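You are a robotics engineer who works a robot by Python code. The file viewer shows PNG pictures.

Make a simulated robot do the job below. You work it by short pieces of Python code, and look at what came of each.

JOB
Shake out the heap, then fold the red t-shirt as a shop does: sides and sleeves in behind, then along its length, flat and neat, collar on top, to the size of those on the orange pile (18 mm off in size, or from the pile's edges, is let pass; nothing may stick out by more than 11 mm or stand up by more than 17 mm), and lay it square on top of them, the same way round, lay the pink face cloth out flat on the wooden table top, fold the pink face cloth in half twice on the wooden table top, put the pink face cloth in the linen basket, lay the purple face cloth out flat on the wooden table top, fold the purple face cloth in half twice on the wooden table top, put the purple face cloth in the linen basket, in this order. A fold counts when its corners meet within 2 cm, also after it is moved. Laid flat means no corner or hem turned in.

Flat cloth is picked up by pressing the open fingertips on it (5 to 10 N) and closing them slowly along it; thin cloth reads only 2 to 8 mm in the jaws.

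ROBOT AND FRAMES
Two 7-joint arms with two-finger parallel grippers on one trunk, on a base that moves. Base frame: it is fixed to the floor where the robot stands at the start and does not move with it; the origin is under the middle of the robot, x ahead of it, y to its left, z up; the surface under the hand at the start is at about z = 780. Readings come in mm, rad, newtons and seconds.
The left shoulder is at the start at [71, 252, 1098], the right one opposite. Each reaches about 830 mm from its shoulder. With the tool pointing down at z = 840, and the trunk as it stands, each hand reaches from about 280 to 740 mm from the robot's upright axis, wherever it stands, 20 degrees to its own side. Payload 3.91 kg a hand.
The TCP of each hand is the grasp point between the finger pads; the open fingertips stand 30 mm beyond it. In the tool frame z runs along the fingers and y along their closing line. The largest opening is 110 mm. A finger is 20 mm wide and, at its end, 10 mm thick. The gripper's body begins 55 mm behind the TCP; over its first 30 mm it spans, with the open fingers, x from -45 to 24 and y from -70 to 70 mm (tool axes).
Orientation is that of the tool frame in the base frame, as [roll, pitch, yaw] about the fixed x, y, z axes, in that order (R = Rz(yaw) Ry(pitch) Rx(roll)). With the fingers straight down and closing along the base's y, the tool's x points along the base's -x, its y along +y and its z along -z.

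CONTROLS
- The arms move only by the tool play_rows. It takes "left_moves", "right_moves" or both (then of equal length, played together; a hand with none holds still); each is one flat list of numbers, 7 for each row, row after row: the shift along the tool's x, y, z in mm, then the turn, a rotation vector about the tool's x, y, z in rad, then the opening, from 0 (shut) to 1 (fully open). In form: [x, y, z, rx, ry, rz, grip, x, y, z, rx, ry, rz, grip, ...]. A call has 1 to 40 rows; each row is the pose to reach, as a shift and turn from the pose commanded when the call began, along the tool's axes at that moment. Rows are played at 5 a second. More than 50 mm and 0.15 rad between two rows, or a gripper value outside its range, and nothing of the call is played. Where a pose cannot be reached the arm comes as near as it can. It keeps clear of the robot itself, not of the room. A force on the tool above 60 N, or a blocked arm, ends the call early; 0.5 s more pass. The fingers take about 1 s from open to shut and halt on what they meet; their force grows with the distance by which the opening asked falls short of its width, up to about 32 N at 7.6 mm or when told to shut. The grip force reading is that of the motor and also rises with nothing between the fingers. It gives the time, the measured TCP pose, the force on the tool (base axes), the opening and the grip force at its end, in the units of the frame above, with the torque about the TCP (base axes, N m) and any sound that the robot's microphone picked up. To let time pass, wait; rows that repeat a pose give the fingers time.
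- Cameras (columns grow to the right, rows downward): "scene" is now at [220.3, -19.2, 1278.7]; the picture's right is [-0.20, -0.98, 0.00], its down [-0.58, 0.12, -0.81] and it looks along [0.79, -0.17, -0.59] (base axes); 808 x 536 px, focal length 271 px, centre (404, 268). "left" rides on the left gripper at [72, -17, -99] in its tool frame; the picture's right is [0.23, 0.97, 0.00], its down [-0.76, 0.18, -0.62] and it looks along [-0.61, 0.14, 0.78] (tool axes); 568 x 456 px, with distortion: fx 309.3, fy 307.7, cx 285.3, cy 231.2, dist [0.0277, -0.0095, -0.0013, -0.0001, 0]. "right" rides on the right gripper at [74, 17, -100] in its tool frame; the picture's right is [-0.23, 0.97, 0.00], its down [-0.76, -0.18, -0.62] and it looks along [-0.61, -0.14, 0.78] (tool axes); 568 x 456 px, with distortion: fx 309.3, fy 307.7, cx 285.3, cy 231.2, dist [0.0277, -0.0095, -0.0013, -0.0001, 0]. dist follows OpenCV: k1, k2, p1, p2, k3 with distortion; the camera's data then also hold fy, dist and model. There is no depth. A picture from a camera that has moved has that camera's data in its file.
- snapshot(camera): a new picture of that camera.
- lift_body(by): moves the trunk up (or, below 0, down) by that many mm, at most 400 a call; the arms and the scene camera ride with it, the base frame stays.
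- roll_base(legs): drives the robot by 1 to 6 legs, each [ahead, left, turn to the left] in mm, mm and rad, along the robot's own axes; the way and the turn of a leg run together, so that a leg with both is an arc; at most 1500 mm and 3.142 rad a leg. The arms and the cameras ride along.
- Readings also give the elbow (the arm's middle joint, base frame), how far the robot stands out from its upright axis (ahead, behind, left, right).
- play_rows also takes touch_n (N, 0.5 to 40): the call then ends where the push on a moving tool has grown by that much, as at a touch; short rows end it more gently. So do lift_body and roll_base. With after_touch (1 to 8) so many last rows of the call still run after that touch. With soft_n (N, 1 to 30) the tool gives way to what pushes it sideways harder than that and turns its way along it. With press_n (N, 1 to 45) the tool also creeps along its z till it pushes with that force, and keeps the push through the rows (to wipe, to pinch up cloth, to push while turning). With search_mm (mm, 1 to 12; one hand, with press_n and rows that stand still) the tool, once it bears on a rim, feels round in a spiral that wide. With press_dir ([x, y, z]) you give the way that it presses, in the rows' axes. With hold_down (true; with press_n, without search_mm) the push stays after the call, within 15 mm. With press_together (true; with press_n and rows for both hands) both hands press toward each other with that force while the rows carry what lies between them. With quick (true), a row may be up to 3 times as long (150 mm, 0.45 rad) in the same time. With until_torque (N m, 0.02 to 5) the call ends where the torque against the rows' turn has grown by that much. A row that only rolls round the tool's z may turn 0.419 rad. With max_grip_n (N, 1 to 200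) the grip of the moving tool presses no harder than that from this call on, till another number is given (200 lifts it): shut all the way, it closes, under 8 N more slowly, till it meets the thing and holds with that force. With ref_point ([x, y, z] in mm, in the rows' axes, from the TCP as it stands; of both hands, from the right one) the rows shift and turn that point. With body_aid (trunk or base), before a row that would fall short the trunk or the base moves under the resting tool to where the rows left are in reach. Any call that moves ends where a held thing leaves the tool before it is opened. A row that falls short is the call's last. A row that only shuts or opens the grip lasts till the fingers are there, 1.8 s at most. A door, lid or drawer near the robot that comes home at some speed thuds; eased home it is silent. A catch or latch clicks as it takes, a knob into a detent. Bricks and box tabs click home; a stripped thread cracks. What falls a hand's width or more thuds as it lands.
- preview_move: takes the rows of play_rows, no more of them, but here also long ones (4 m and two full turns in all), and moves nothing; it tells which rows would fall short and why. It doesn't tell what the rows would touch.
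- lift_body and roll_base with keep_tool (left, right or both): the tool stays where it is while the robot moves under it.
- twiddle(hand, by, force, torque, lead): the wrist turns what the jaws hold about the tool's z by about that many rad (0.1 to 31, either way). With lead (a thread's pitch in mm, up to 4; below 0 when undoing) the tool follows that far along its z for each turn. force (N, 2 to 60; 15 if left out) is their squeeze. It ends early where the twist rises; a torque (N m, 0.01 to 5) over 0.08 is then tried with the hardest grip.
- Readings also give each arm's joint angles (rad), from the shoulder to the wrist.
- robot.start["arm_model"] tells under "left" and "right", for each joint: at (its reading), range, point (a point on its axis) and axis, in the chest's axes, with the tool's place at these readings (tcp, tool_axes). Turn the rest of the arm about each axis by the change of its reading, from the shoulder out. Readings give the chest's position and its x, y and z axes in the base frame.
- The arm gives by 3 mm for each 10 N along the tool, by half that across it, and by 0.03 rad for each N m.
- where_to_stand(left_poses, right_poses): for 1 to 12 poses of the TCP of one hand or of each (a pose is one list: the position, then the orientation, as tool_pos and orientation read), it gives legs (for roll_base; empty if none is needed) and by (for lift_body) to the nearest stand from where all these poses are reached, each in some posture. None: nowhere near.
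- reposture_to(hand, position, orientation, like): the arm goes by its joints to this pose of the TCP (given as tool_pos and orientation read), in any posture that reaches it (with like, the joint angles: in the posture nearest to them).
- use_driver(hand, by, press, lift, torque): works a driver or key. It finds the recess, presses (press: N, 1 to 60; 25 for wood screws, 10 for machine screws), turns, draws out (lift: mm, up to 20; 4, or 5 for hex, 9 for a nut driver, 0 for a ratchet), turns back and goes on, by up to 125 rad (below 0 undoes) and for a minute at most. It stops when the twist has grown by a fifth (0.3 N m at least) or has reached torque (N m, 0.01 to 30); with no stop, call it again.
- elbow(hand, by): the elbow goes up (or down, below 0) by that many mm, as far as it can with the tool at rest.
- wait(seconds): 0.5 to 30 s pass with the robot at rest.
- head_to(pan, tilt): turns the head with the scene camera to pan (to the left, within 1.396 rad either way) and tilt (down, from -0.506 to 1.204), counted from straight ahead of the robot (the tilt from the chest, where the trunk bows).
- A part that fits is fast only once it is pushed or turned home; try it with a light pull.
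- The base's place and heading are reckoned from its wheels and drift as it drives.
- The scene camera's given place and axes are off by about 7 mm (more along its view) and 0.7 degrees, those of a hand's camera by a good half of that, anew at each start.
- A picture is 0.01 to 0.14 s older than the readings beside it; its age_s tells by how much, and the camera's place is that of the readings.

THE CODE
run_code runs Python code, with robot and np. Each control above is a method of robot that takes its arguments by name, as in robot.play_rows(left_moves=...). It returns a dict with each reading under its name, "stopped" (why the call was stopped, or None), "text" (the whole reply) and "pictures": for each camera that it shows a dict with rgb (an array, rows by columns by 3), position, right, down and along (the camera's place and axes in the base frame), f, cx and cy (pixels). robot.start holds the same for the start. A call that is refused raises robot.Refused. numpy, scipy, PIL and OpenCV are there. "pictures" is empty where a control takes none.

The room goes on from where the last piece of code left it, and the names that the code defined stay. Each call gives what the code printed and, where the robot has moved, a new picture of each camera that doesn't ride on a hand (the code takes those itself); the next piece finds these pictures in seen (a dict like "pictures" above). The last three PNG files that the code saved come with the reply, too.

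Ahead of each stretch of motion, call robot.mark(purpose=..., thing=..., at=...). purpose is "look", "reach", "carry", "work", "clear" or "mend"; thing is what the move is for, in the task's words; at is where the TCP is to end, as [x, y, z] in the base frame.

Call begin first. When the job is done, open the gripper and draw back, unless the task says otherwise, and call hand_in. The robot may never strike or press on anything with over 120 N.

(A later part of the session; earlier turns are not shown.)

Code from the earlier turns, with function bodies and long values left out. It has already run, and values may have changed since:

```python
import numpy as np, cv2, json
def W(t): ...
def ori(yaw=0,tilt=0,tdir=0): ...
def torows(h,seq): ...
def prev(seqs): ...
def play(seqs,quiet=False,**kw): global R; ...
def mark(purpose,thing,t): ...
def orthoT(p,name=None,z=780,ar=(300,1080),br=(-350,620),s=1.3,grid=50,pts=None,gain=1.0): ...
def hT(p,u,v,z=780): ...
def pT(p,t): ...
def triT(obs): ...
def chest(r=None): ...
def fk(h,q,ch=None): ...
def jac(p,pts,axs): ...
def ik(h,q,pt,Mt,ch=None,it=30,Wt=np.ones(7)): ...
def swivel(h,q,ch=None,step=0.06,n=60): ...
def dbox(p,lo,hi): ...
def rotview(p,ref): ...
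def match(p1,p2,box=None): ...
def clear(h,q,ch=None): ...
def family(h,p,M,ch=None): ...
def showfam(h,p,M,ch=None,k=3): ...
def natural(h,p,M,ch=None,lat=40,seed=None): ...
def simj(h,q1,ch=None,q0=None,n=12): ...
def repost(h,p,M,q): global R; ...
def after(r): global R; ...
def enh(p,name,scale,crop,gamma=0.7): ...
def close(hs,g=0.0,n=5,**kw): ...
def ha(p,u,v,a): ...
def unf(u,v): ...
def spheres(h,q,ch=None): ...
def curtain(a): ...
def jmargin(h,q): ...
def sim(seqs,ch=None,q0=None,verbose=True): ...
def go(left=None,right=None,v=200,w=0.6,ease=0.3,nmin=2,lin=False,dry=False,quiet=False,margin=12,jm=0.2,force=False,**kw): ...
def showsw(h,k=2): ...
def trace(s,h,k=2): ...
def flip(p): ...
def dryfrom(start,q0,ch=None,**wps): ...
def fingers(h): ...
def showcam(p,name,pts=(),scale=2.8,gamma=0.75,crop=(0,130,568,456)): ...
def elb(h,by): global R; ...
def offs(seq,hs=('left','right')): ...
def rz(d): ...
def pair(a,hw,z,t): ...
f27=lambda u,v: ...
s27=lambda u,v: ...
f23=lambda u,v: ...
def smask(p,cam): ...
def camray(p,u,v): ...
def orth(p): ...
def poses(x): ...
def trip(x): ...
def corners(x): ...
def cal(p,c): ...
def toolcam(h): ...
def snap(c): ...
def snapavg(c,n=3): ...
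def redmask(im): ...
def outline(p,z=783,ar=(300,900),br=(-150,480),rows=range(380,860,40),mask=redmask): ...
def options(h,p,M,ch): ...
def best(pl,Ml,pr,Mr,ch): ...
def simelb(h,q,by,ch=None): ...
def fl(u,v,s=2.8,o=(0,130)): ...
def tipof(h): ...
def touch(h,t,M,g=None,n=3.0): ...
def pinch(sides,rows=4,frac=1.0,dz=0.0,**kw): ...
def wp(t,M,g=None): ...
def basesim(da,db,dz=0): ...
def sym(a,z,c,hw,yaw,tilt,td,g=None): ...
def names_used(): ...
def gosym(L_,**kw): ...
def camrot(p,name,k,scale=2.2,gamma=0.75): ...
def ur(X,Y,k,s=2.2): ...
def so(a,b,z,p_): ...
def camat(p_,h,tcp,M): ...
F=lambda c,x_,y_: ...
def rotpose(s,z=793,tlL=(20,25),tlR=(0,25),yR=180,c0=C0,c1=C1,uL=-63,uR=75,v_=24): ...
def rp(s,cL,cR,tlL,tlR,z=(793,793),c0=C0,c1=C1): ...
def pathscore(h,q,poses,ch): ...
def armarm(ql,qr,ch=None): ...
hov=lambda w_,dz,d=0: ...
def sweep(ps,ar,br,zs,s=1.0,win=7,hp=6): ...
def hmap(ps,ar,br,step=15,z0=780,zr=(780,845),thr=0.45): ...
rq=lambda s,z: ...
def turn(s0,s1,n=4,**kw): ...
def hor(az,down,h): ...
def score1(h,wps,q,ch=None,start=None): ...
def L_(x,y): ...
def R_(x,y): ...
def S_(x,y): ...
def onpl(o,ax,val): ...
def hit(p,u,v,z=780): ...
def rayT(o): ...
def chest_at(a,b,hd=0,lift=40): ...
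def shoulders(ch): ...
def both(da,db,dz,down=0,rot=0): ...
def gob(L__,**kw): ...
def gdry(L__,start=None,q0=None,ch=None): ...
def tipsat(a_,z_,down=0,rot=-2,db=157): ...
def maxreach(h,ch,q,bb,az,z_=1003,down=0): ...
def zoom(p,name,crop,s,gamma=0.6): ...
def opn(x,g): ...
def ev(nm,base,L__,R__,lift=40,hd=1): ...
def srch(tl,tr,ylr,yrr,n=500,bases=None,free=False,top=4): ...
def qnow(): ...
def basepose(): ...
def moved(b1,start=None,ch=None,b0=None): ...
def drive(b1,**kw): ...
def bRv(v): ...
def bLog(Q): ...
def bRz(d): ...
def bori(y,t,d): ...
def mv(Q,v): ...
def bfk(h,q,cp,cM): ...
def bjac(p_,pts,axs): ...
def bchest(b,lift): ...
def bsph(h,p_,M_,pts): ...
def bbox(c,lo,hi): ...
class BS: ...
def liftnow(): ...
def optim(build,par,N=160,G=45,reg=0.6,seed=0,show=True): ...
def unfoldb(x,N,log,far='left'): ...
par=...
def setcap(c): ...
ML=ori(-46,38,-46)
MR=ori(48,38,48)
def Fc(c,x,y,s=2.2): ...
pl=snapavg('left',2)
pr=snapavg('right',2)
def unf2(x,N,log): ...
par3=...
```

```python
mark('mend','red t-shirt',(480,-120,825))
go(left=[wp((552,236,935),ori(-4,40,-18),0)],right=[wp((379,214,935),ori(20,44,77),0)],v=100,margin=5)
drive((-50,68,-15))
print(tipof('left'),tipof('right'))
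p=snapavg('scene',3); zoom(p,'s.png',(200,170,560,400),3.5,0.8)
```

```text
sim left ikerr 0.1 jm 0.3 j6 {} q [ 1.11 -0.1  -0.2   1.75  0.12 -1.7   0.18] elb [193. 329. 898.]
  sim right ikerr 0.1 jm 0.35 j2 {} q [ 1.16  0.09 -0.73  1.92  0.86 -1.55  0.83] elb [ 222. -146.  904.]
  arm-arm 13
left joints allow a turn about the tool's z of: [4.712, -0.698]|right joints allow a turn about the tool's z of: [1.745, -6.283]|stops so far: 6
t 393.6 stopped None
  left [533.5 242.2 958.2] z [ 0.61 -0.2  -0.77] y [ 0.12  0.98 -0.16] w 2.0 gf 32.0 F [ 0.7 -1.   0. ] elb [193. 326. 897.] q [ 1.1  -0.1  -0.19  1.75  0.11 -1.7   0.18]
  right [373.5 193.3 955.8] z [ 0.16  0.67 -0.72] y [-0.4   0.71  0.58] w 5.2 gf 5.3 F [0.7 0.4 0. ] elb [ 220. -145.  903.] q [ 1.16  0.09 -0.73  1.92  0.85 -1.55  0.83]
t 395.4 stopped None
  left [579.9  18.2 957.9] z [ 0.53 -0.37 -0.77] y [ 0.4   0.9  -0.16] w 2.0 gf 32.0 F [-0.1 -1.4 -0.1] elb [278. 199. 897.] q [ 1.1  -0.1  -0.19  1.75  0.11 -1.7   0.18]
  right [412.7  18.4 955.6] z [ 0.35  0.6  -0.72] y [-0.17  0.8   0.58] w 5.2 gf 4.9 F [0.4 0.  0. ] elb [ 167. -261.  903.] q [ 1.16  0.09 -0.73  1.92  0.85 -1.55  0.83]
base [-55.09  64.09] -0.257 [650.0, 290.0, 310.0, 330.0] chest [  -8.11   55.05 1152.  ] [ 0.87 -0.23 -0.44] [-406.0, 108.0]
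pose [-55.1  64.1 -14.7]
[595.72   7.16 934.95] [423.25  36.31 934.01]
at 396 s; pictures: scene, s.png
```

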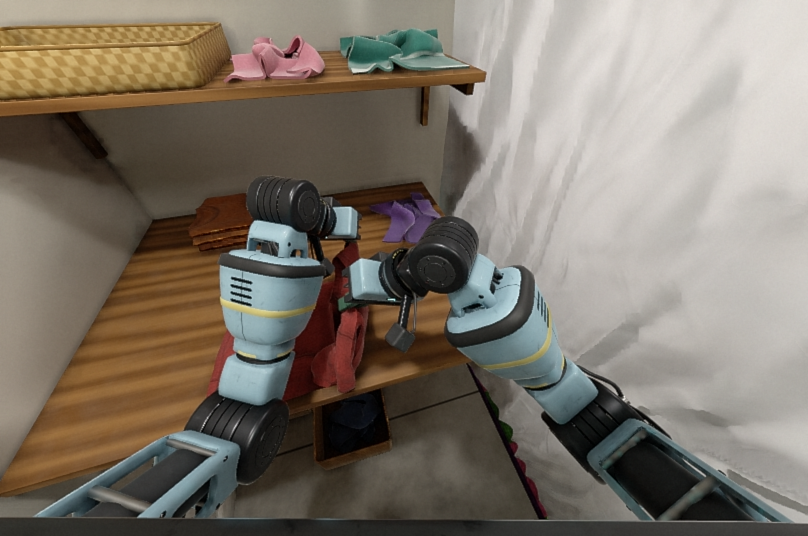

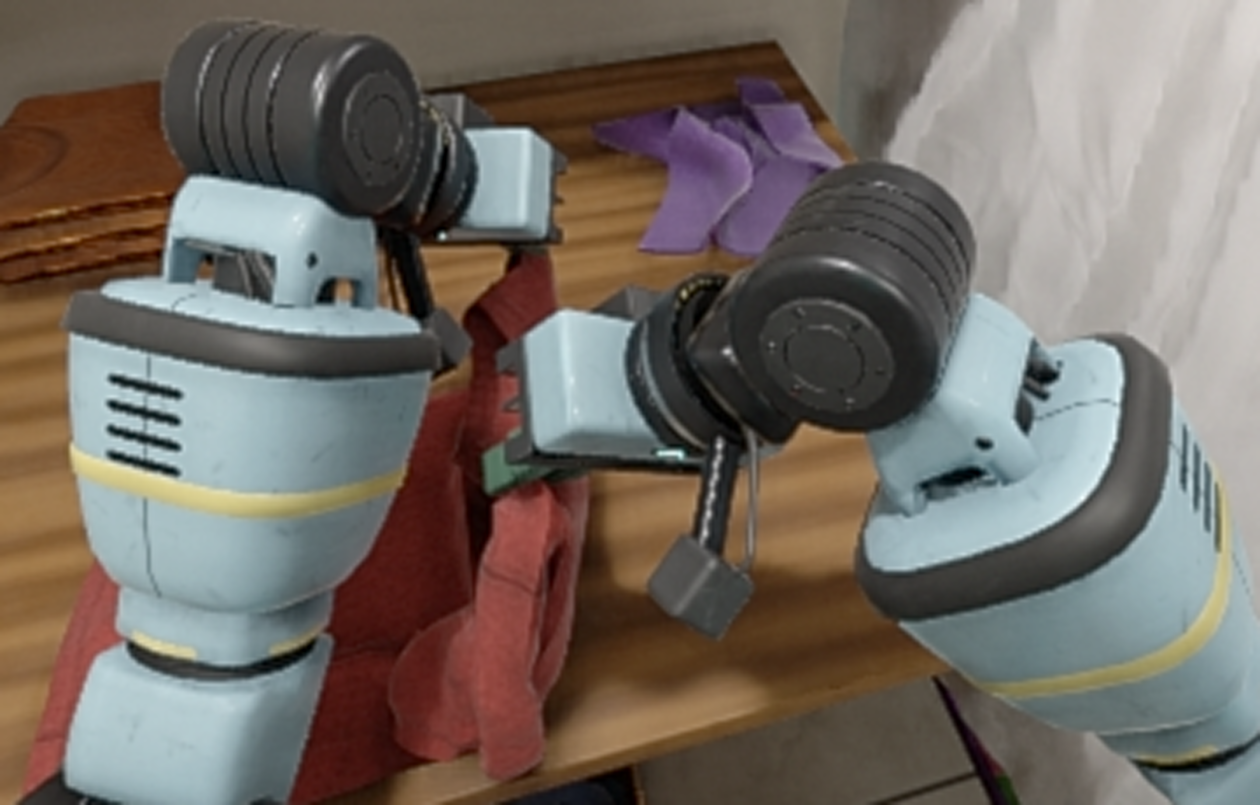

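```python
pl=snapavg('left',2); pr=snapavg('right',2); showcam(pl,'l.png',scale=2,crop=(0,0,568,456)); showcam(pr,'r.png',scale=2,crop=(0,0,568,456))
orthoT(p,'o.png',z=785,s=2,ar=(280,760),br=(-150,400),grid=50);
```

```text
at 396 s; pictures: l.png, r.png, o.png
```

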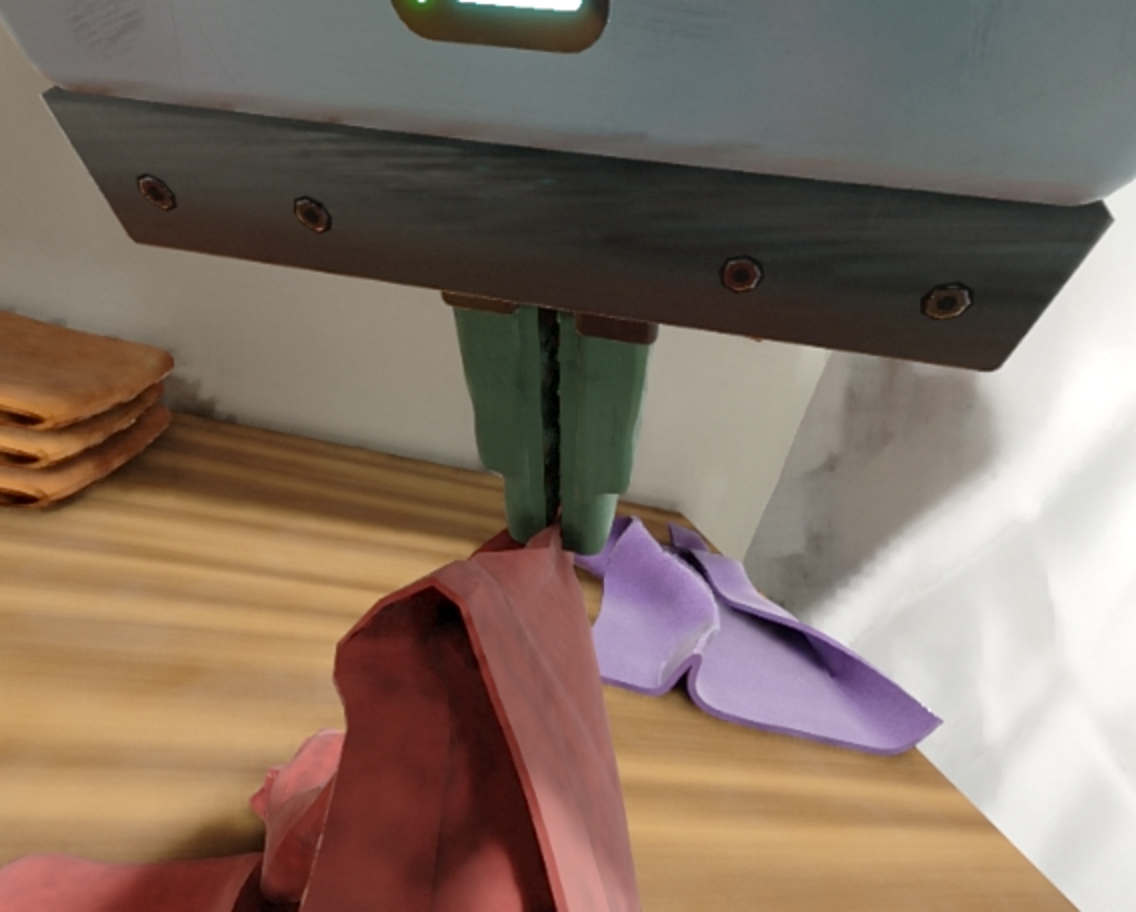

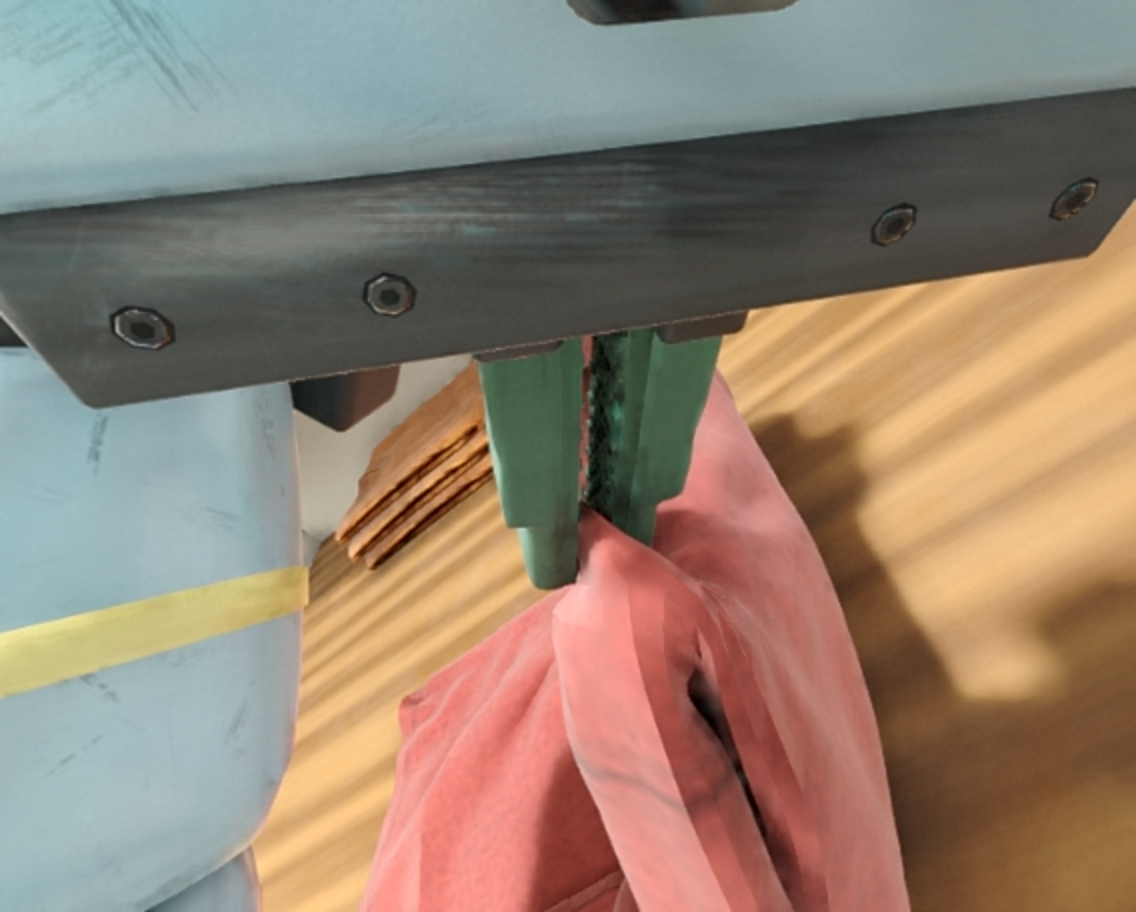

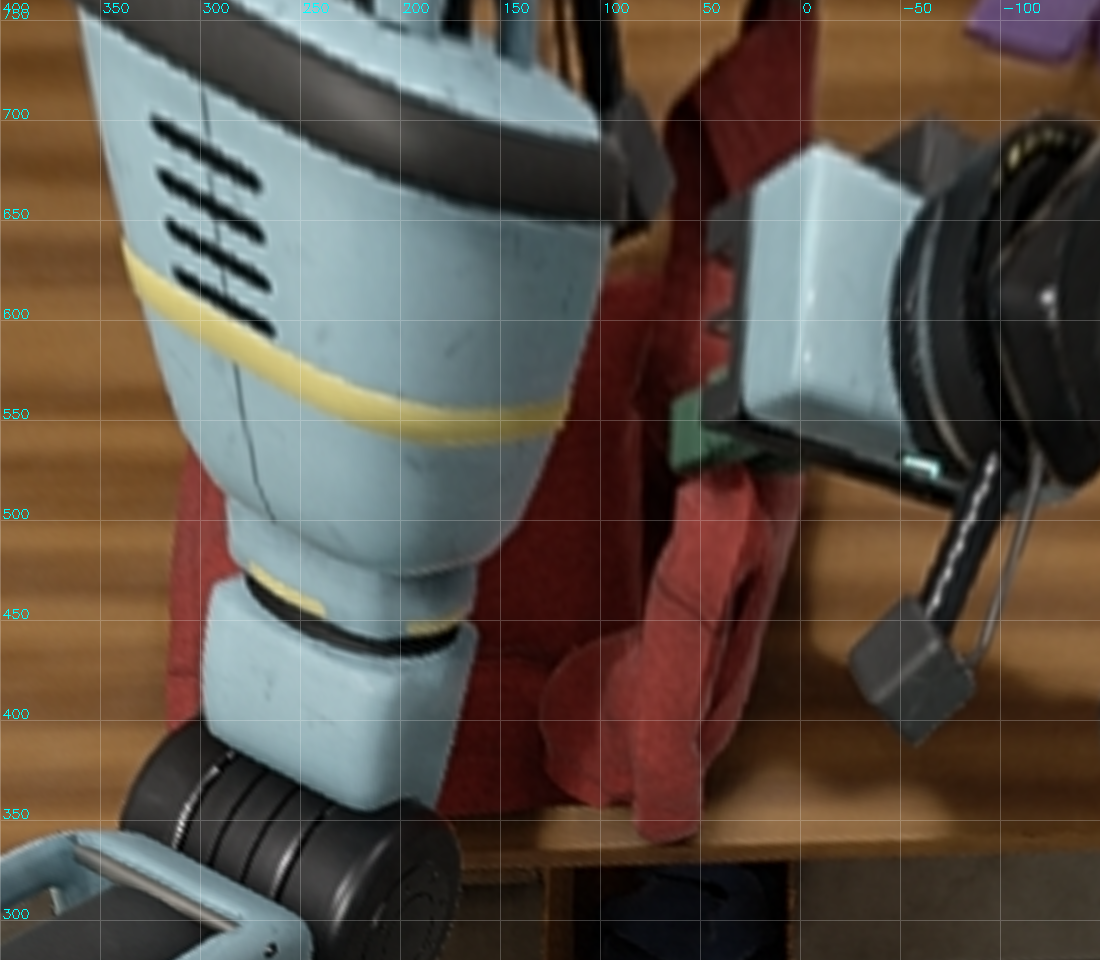

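```python
mark('mend','red t-shirt',(480,-125,825))
ML3=ori(-52,45,-42); MR3=ori(13,27,46)
go(left=[wp((580,-72,880),ori(-42,43,-40),0),wp((578,-118,828),ML3,0),wp((577,-134,803),ML3,0)],right=[wp((407,-66,880),ori(10,33,52),0),wp((404,-114,828),MR3,0),wp((403,-130,803),MR3,0)],v=90,margin=5)
p=snapavg('scene',3); orthoT(p,'o.png',z=785,s=2,ar=(280,760),br=(-200,400),grid=50)
pl=snapavg('left',2); pr=snapavg('right',2); showcam(pl,'l.png',scale=2); showcam(pr,'r.png',scale=2)
```

```text
sim left ikerr 0.1 jm 0.25 j2 {'table': (37, 'cam')} q [ 1.03 -0.15 -0.49  1.35  0.1  -1.13 -0.1 ] elb [250. 182. 883.]
  sim right ikerr 0.0 jm 0.39 j6 {'curtain': (39, 'elbow')} q [ 1.04  0.46 -0.77  1.93  0.84 -1.51  0.45] elb [  92. -366.  898.]
  arm-arm 36
left joints allow a turn about the tool's z of: [4.712, -0.349]|right joints allow a turn about the tool's z of: [3.142, -3.84]|stops so far: 6
t 399.3 stopped None
  left [ 560.7 -119.6  823.7] z [ 0.53 -0.47 -0.71] y [0.75 0.65 0.12] w 2.0 gf 31.9 F [-0.1 -1.4  0.1] elb [250. 182. 882.] q [ 1.03 -0.15 -0.49  1.35  0.1  -1.13 -0.1 ]
  right [ 394.1 -140.1  829.7] z [ 0.31  0.32 -0.89] y [-0.27  0.93  0.25] w 5.2 gf 4.9 F [0.4 0.4 0.1] elb [  94. -365.  899.] q [ 1.04  0.46 -0.76  1.92  0.84 -1.51  0.45]
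at 400 s; pictures: scene, o.png, l.png, r.png
```

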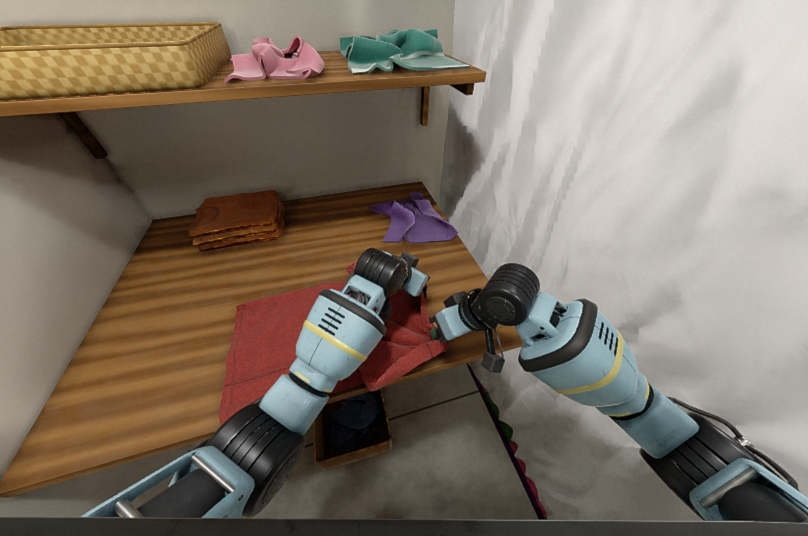

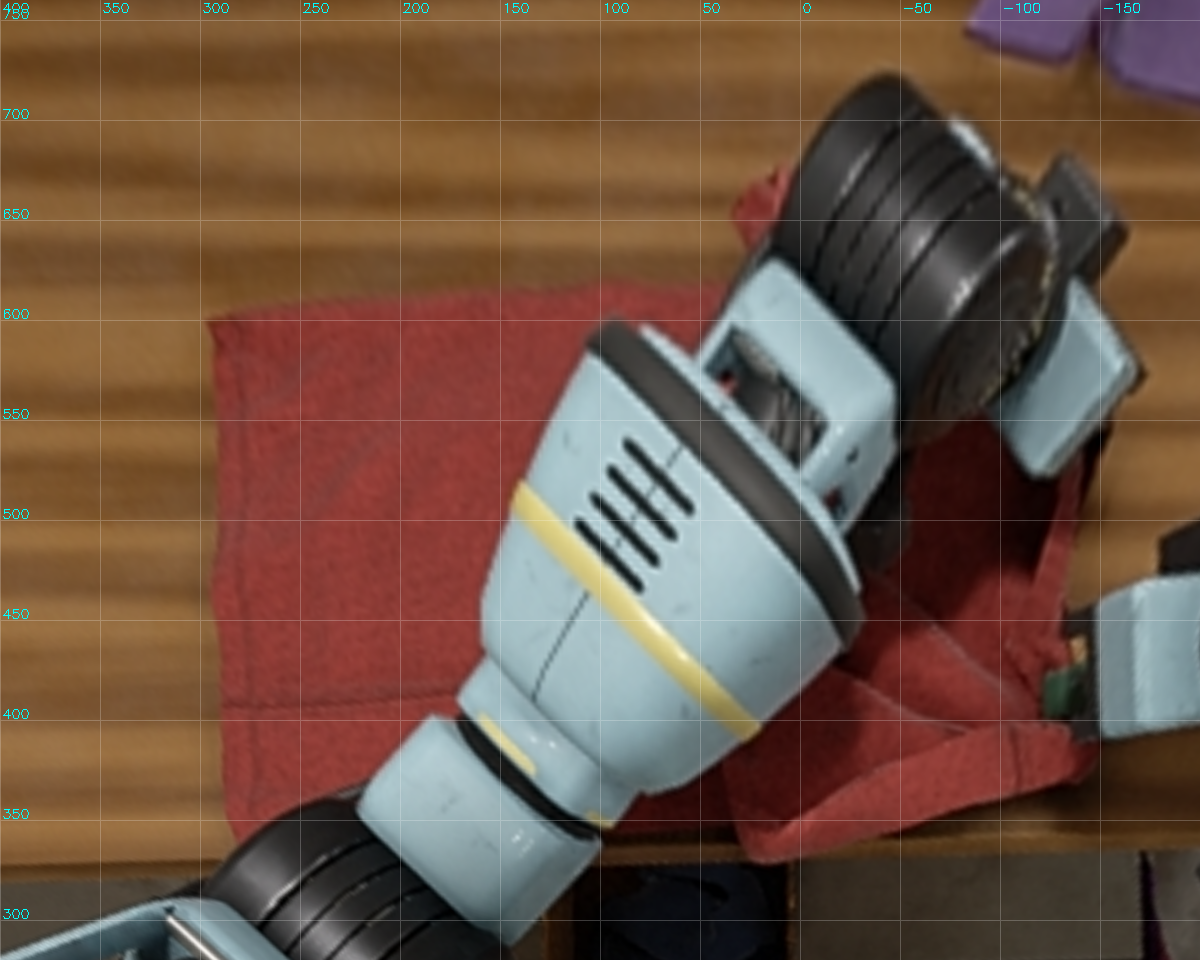

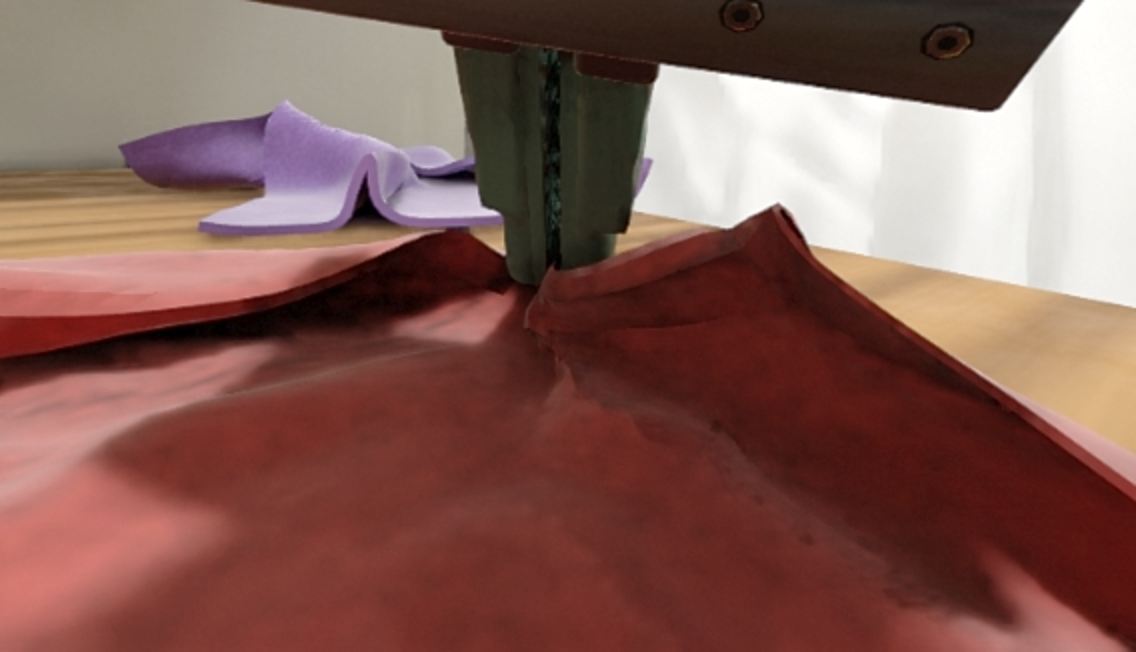

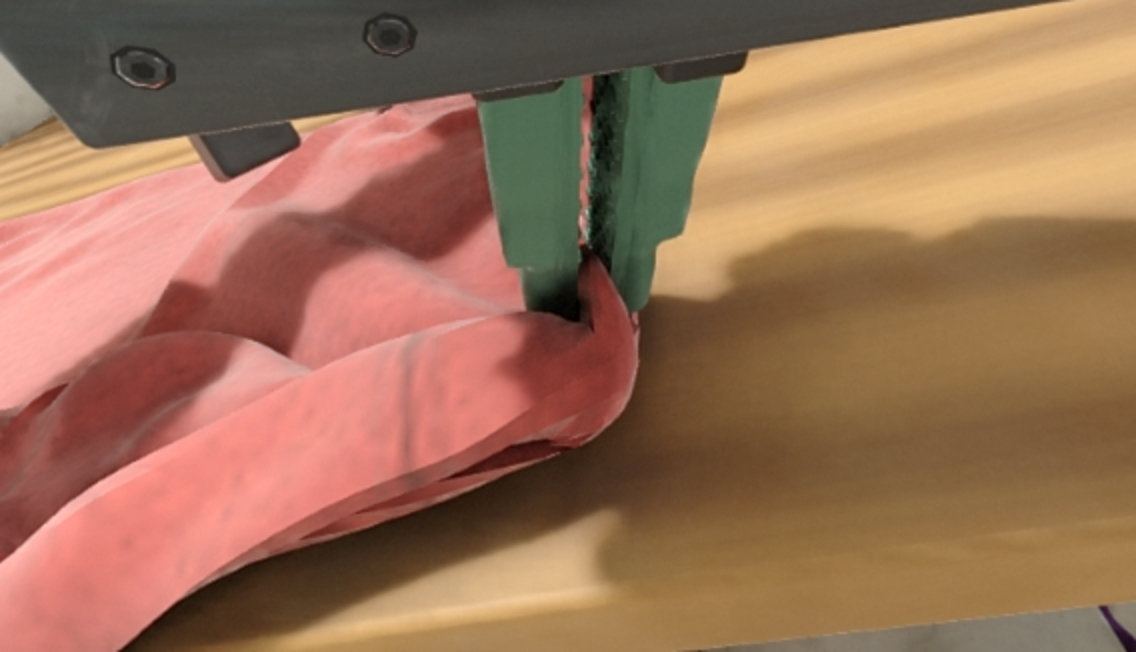

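```python
mark('mend','red t-shirt',(480,-120,900))
go(left=[wp((577,-135,803),ML3,0.18),wp((576,-137,822),ML3,0.25),wp((560,-110,880),ori(-48,40,-42),0.3)],right=[wp((403,-131,803),MR3,0.2),wp((402,-140,822),MR3,0.27),wp((385,-150,880),ori(15,22,35),0.3)],v=70,margin=5,quiet=True)
def vw(x,N,log):
    s=BS(N,log=log); s.base((x['a'],x['b'],x['h']))
    s.move(((470,330,900),(x['yl'],x['tl'],x['yl'])),((400,-130,900),(x['yr'],x['tr'],x['yr'])),n=6)
    return s
xv=optim(vw,dict(a=(-90,-150,-50),b=(95,70,130),h=(0,-3,2),yl=(-80,-90,-50),tl=(15,0,25),yr=(70,40,90),tr=(15,0,25)),N=80,G=20)
```

```text
left joints allow a turn about the tool's z of: [4.538, -0.349]|right joints allow a turn about the tool's z of: [2.618, -3.84]|stops so far: 6
score -15.1 min -5.4 {'a': -150.0, 'b': 101.0, 'h': 2.0, 'yl': -63.0, 'tl': 25.0, 'yr': 71.0, 'tr': 17.0}
  base {'ljm': 17, 'rjm': 17} Lelb [118. 296. 896.] Relb [ 141. -277.  930.] tips [483. 108. 880.] [327.  19. 880.]
  move {'ljm': -5, 'rjm': 22} Lelb [159. 440. 950.] Relb [ 141. -351.  998.] tips [470. 330. 900.] [ 400. -130.  900.]
at 402 s; pictures: scene
```

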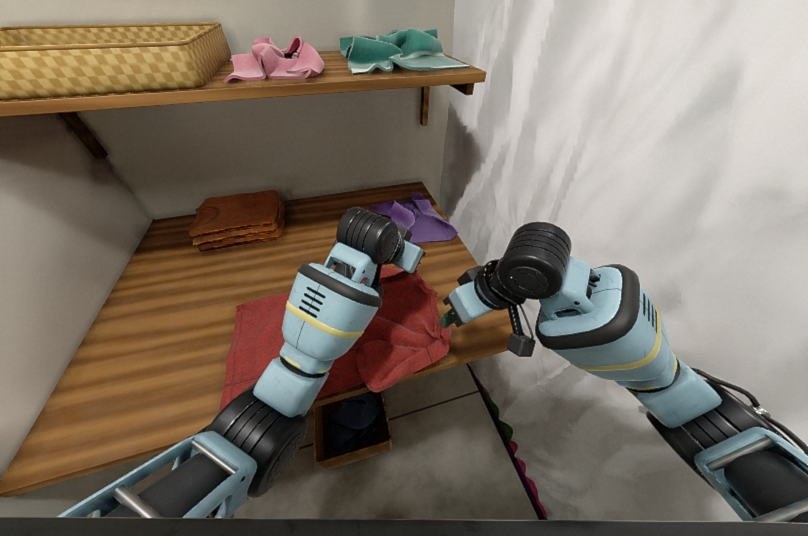

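```python
def vw(x,N,log):
    s=BS(N,log=log); s.base((x['a'],x['b'],x['h']),lift=x['lf']); s.terms=s.terms[2:]; s.swv(x['sl'],x['sr']); s.terms=s.terms[3:]
    oL=(x['yl'],x['tl'],x['yl']); oR=(x['yr'],x['tr'],x['yr'])
    s.move(((590,330,880),oL),((380,-120,900),oR),n=6)
    s.move(((598,280,787),oL),((350,0,790),oR),n=3); s.move(((500,280,850),oL),((520,-50,800),oR),n=3); s.move(((380,280,800),oL),((690,-50,790),oR),n=3); s.move(None,((380,-50,800),oR),n=4)
    return s
xv=optim(vw,dict(a=(-90,-200,-20),b=(95,70,130),h=(0,-5,3),lf=(41,0,120),sl=(0,-0.5,1.2),sr=(0,-0.5,1.2),yl=(-80,-90,-50),tl=(20,0,35),yr=(75,45,90),tr=(20,0,35)),N=120,G=40)
```

```text
score 6.7 min 16.7 {'a': -26.0, 'b': 124.0, 'h': -1.0, 'lf': 54.0, 'sl': 0.05, 'sr': -0.03, 'yl': -71.0, 'tl': 32.0, 'yr': 47.0, 'tr': 18.0}
  base {'ljm': 17, 'rjm': 18} Lelb [249. 305. 913.] Relb [ 242. -269.  947.] tips [606.  98. 893.] [446.  17. 893.]
  swivel {'ljm': 18, 'rjm': 17} Lelb [253. 311. 915.] Relb [ 240. -266.  944.] tips [606.  98. 893.] [446.  17. 893.]
  move {'ljm': 20, 'lwall': 39, 'rjm': 17, 'rwall': 16} Lelb [270. 473. 945.] Relb [ 151. -388.  989.] tips [590. 330. 880.] [ 380. -120.  900.]
  move {'ljm': 34, 'rjm': 29, 'rwall': 40} Lelb [260. 439. 921.] Relb [ 159. -307.  909.] tips [598. 280. 787.] [350.   0. 790.]
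  move {'ljm': 16, 'lwall': 44} Lelb [204. 468. 886.] Relb [ 233. -284.  949.] tips [500. 280. 850.] [520. -50. 800.]
  move {'ljm': 18, 'lwall': 21, 'rjm': 22, 'rik': 15} Lelb [ 85. 491. 849.] Relb [ 338. -145. 1045.] tips [380. 280. 800.] [690. -50. 790.]
  move {'ljm': 30, 'lwall': 21, 'rik': 32} Lelb [ 85. 491. 849.] Relb [ 155. -340.  935.] tips [380. 280. 800.] [380. -50. 800.]
at 402 s; pictures: none, as the robot has not moved
```

```python
mark('mend','red t-shirt',(560,360,910))
drive((-60,118,0))
ML=ori(-66,33,-66); MR=ori(30,27,35)
go(left=[wp((575,345,885),ML,0.31)],right=[wp((440,-150,885),MR,0.31)],v=170,jm=0.18)
p=snapavg('scene',6); orthoT(p,'o.png',z=785,s=2.2,ar=(280,760),br=(-220,360),grid=50,gain=1.3)
pl=snapavg('left',2); pr=snapavg('right',2); showcam(pl,'l.png',scale=2); showcam(pr,'r.png',scale=2)
```

```text
t 403.6 stopped None
  left [562.1 115.4 903.1] z [ 0.57 -0.29 -0.77] y [0.52 0.85 0.07] w 32.0 gf 0.0 F [ 0.6 -0.9 -0.3] elb [220. 306. 896.] q [ 1.09 -0.16 -0.44  1.55  0.12 -1.48 -0.05]
  right [413.8  14.6 908.1] z [ 0.24  0.28 -0.93] y [-0.51  0.85  0.13] w 33.5 gf 0.0 F [-0.1  0.3  0. ] elb [ 226. -267.  931.] q [ 1.19  0.48 -0.74  2.07  0.91 -1.78  0.55]
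base [-55.48 119.78] -0.004 [660.0, 290.0, 320.0, 460.0] chest [ -12.26  120.76 1152.1 ] [ 0.9   0.   -0.44] [-406.0, 108.0]
pose [-55.5 119.8  -0.3]
  sim left ikerr 0.0 jm 0.22 j6 {'wall': (46, 'elbow')} q [ 1.23  0.3  -0.14  1.38  0.87 -1.78 -0.87] elb [249. 467. 935.]
  sim right ikerr 0.1 jm 0.24 j6 {'curtain': (17, 'elbow')} q [ 0.97  0.92 -0.45  2.12  1.07 -1.51  0.23] elb [ 133. -388.  971.]
  arm-arm 91
left joints allow a turn about the tool's z of: [2.269, -4.189]|right joints allow a turn about the tool's z of: [3.142, -3.316]|stops so far: 6
t 405.9 stopped None
  left [568.5 359.8 910.1] z [ 0.22 -0.5  -0.84] y [ 0.91  0.41 -0.  ] w 32.0 gf 0.0 F [ 0.4 -0.5 -0.5] elb [248. 469. 935.] q [ 1.23  0.3  -0.14  1.38  0.89 -1.78 -0.87]
  right [ 429.  -158.2  911.5] z [ 0.37  0.26 -0.89] y [-0.51  0.86  0.04] w 33.5 gf 0.1 F [-0.3  0.3 -0.2] elb [ 133. -388.  971.] q [ 0.96  0.92 -0.44  2.12  1.07 -1.51  0.23]
at 406 s; pictures: scene, o.png, l.png, r.png
```

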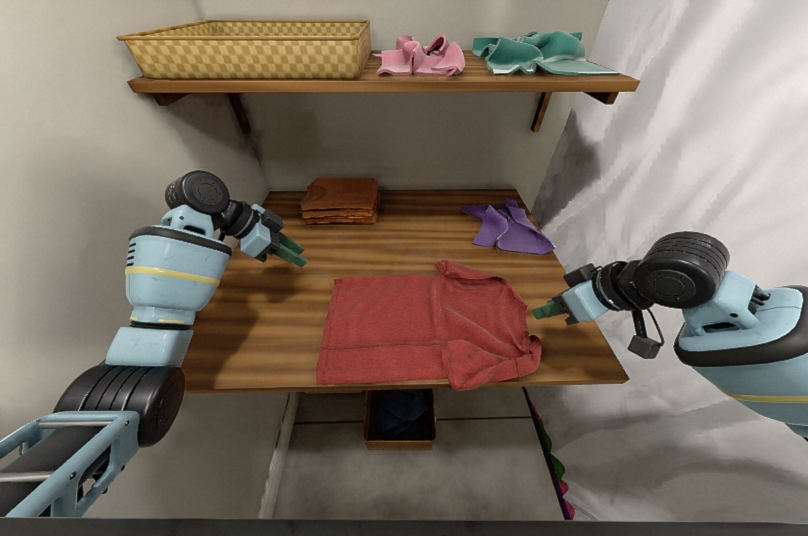

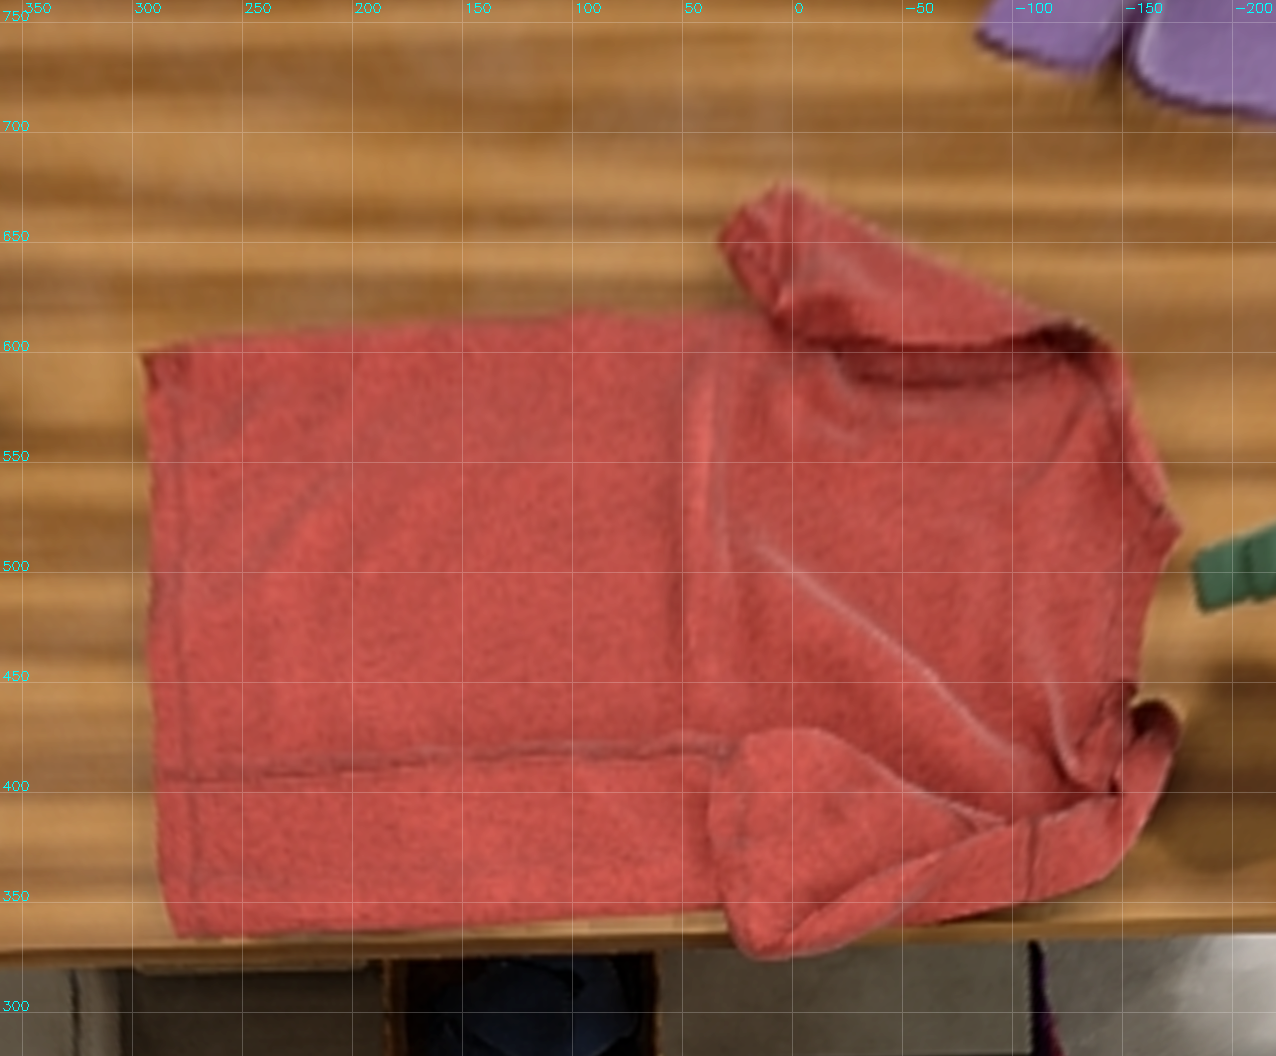

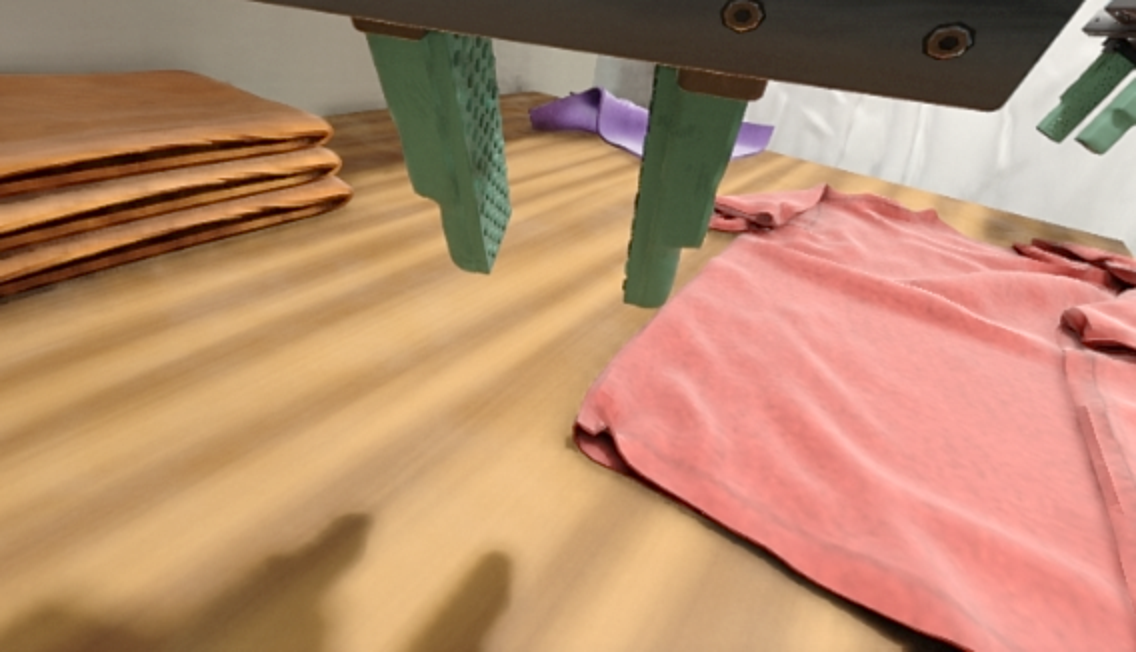

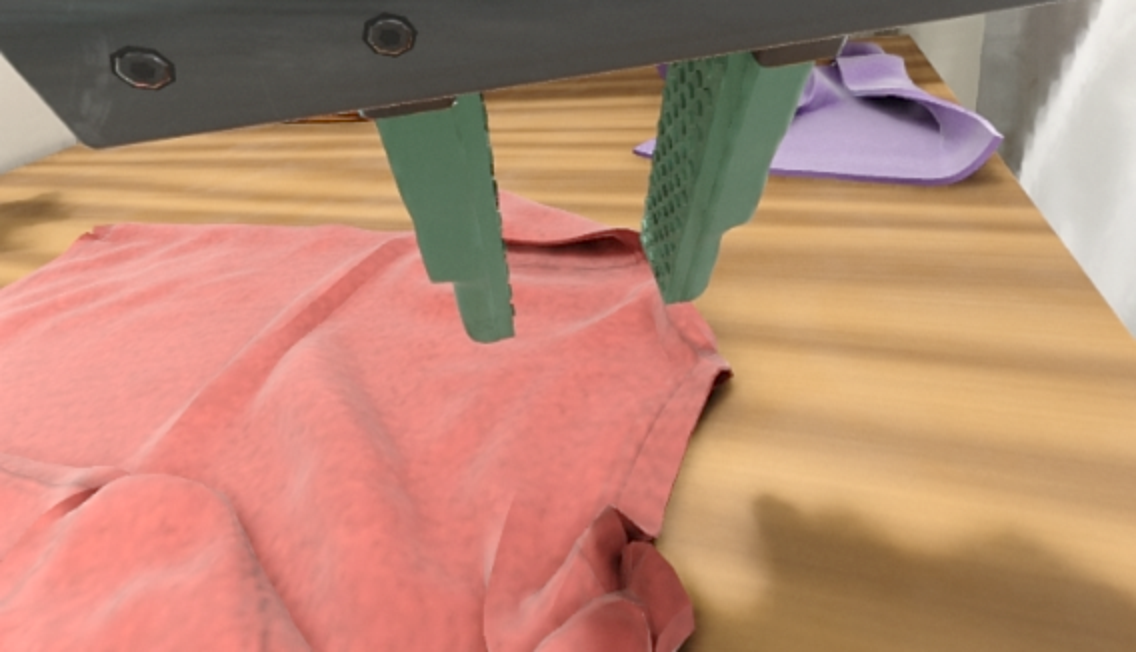

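```python
p=snapavg('scene',12); zoom(p,'s.png',(420,245,560,400),8,0.7)
pr=snapavg('right',4); pl=snapavg('left',4); showcam(pr,'r.png',scale=4.5,crop=(130,290,400,456),gamma=1.0); showcam(pl,'l.png',scale=5,crop=(330,190,568,340),gamma=1.0)
```

```text
at 406 s; pictures: s.png, r.png, l.png
```

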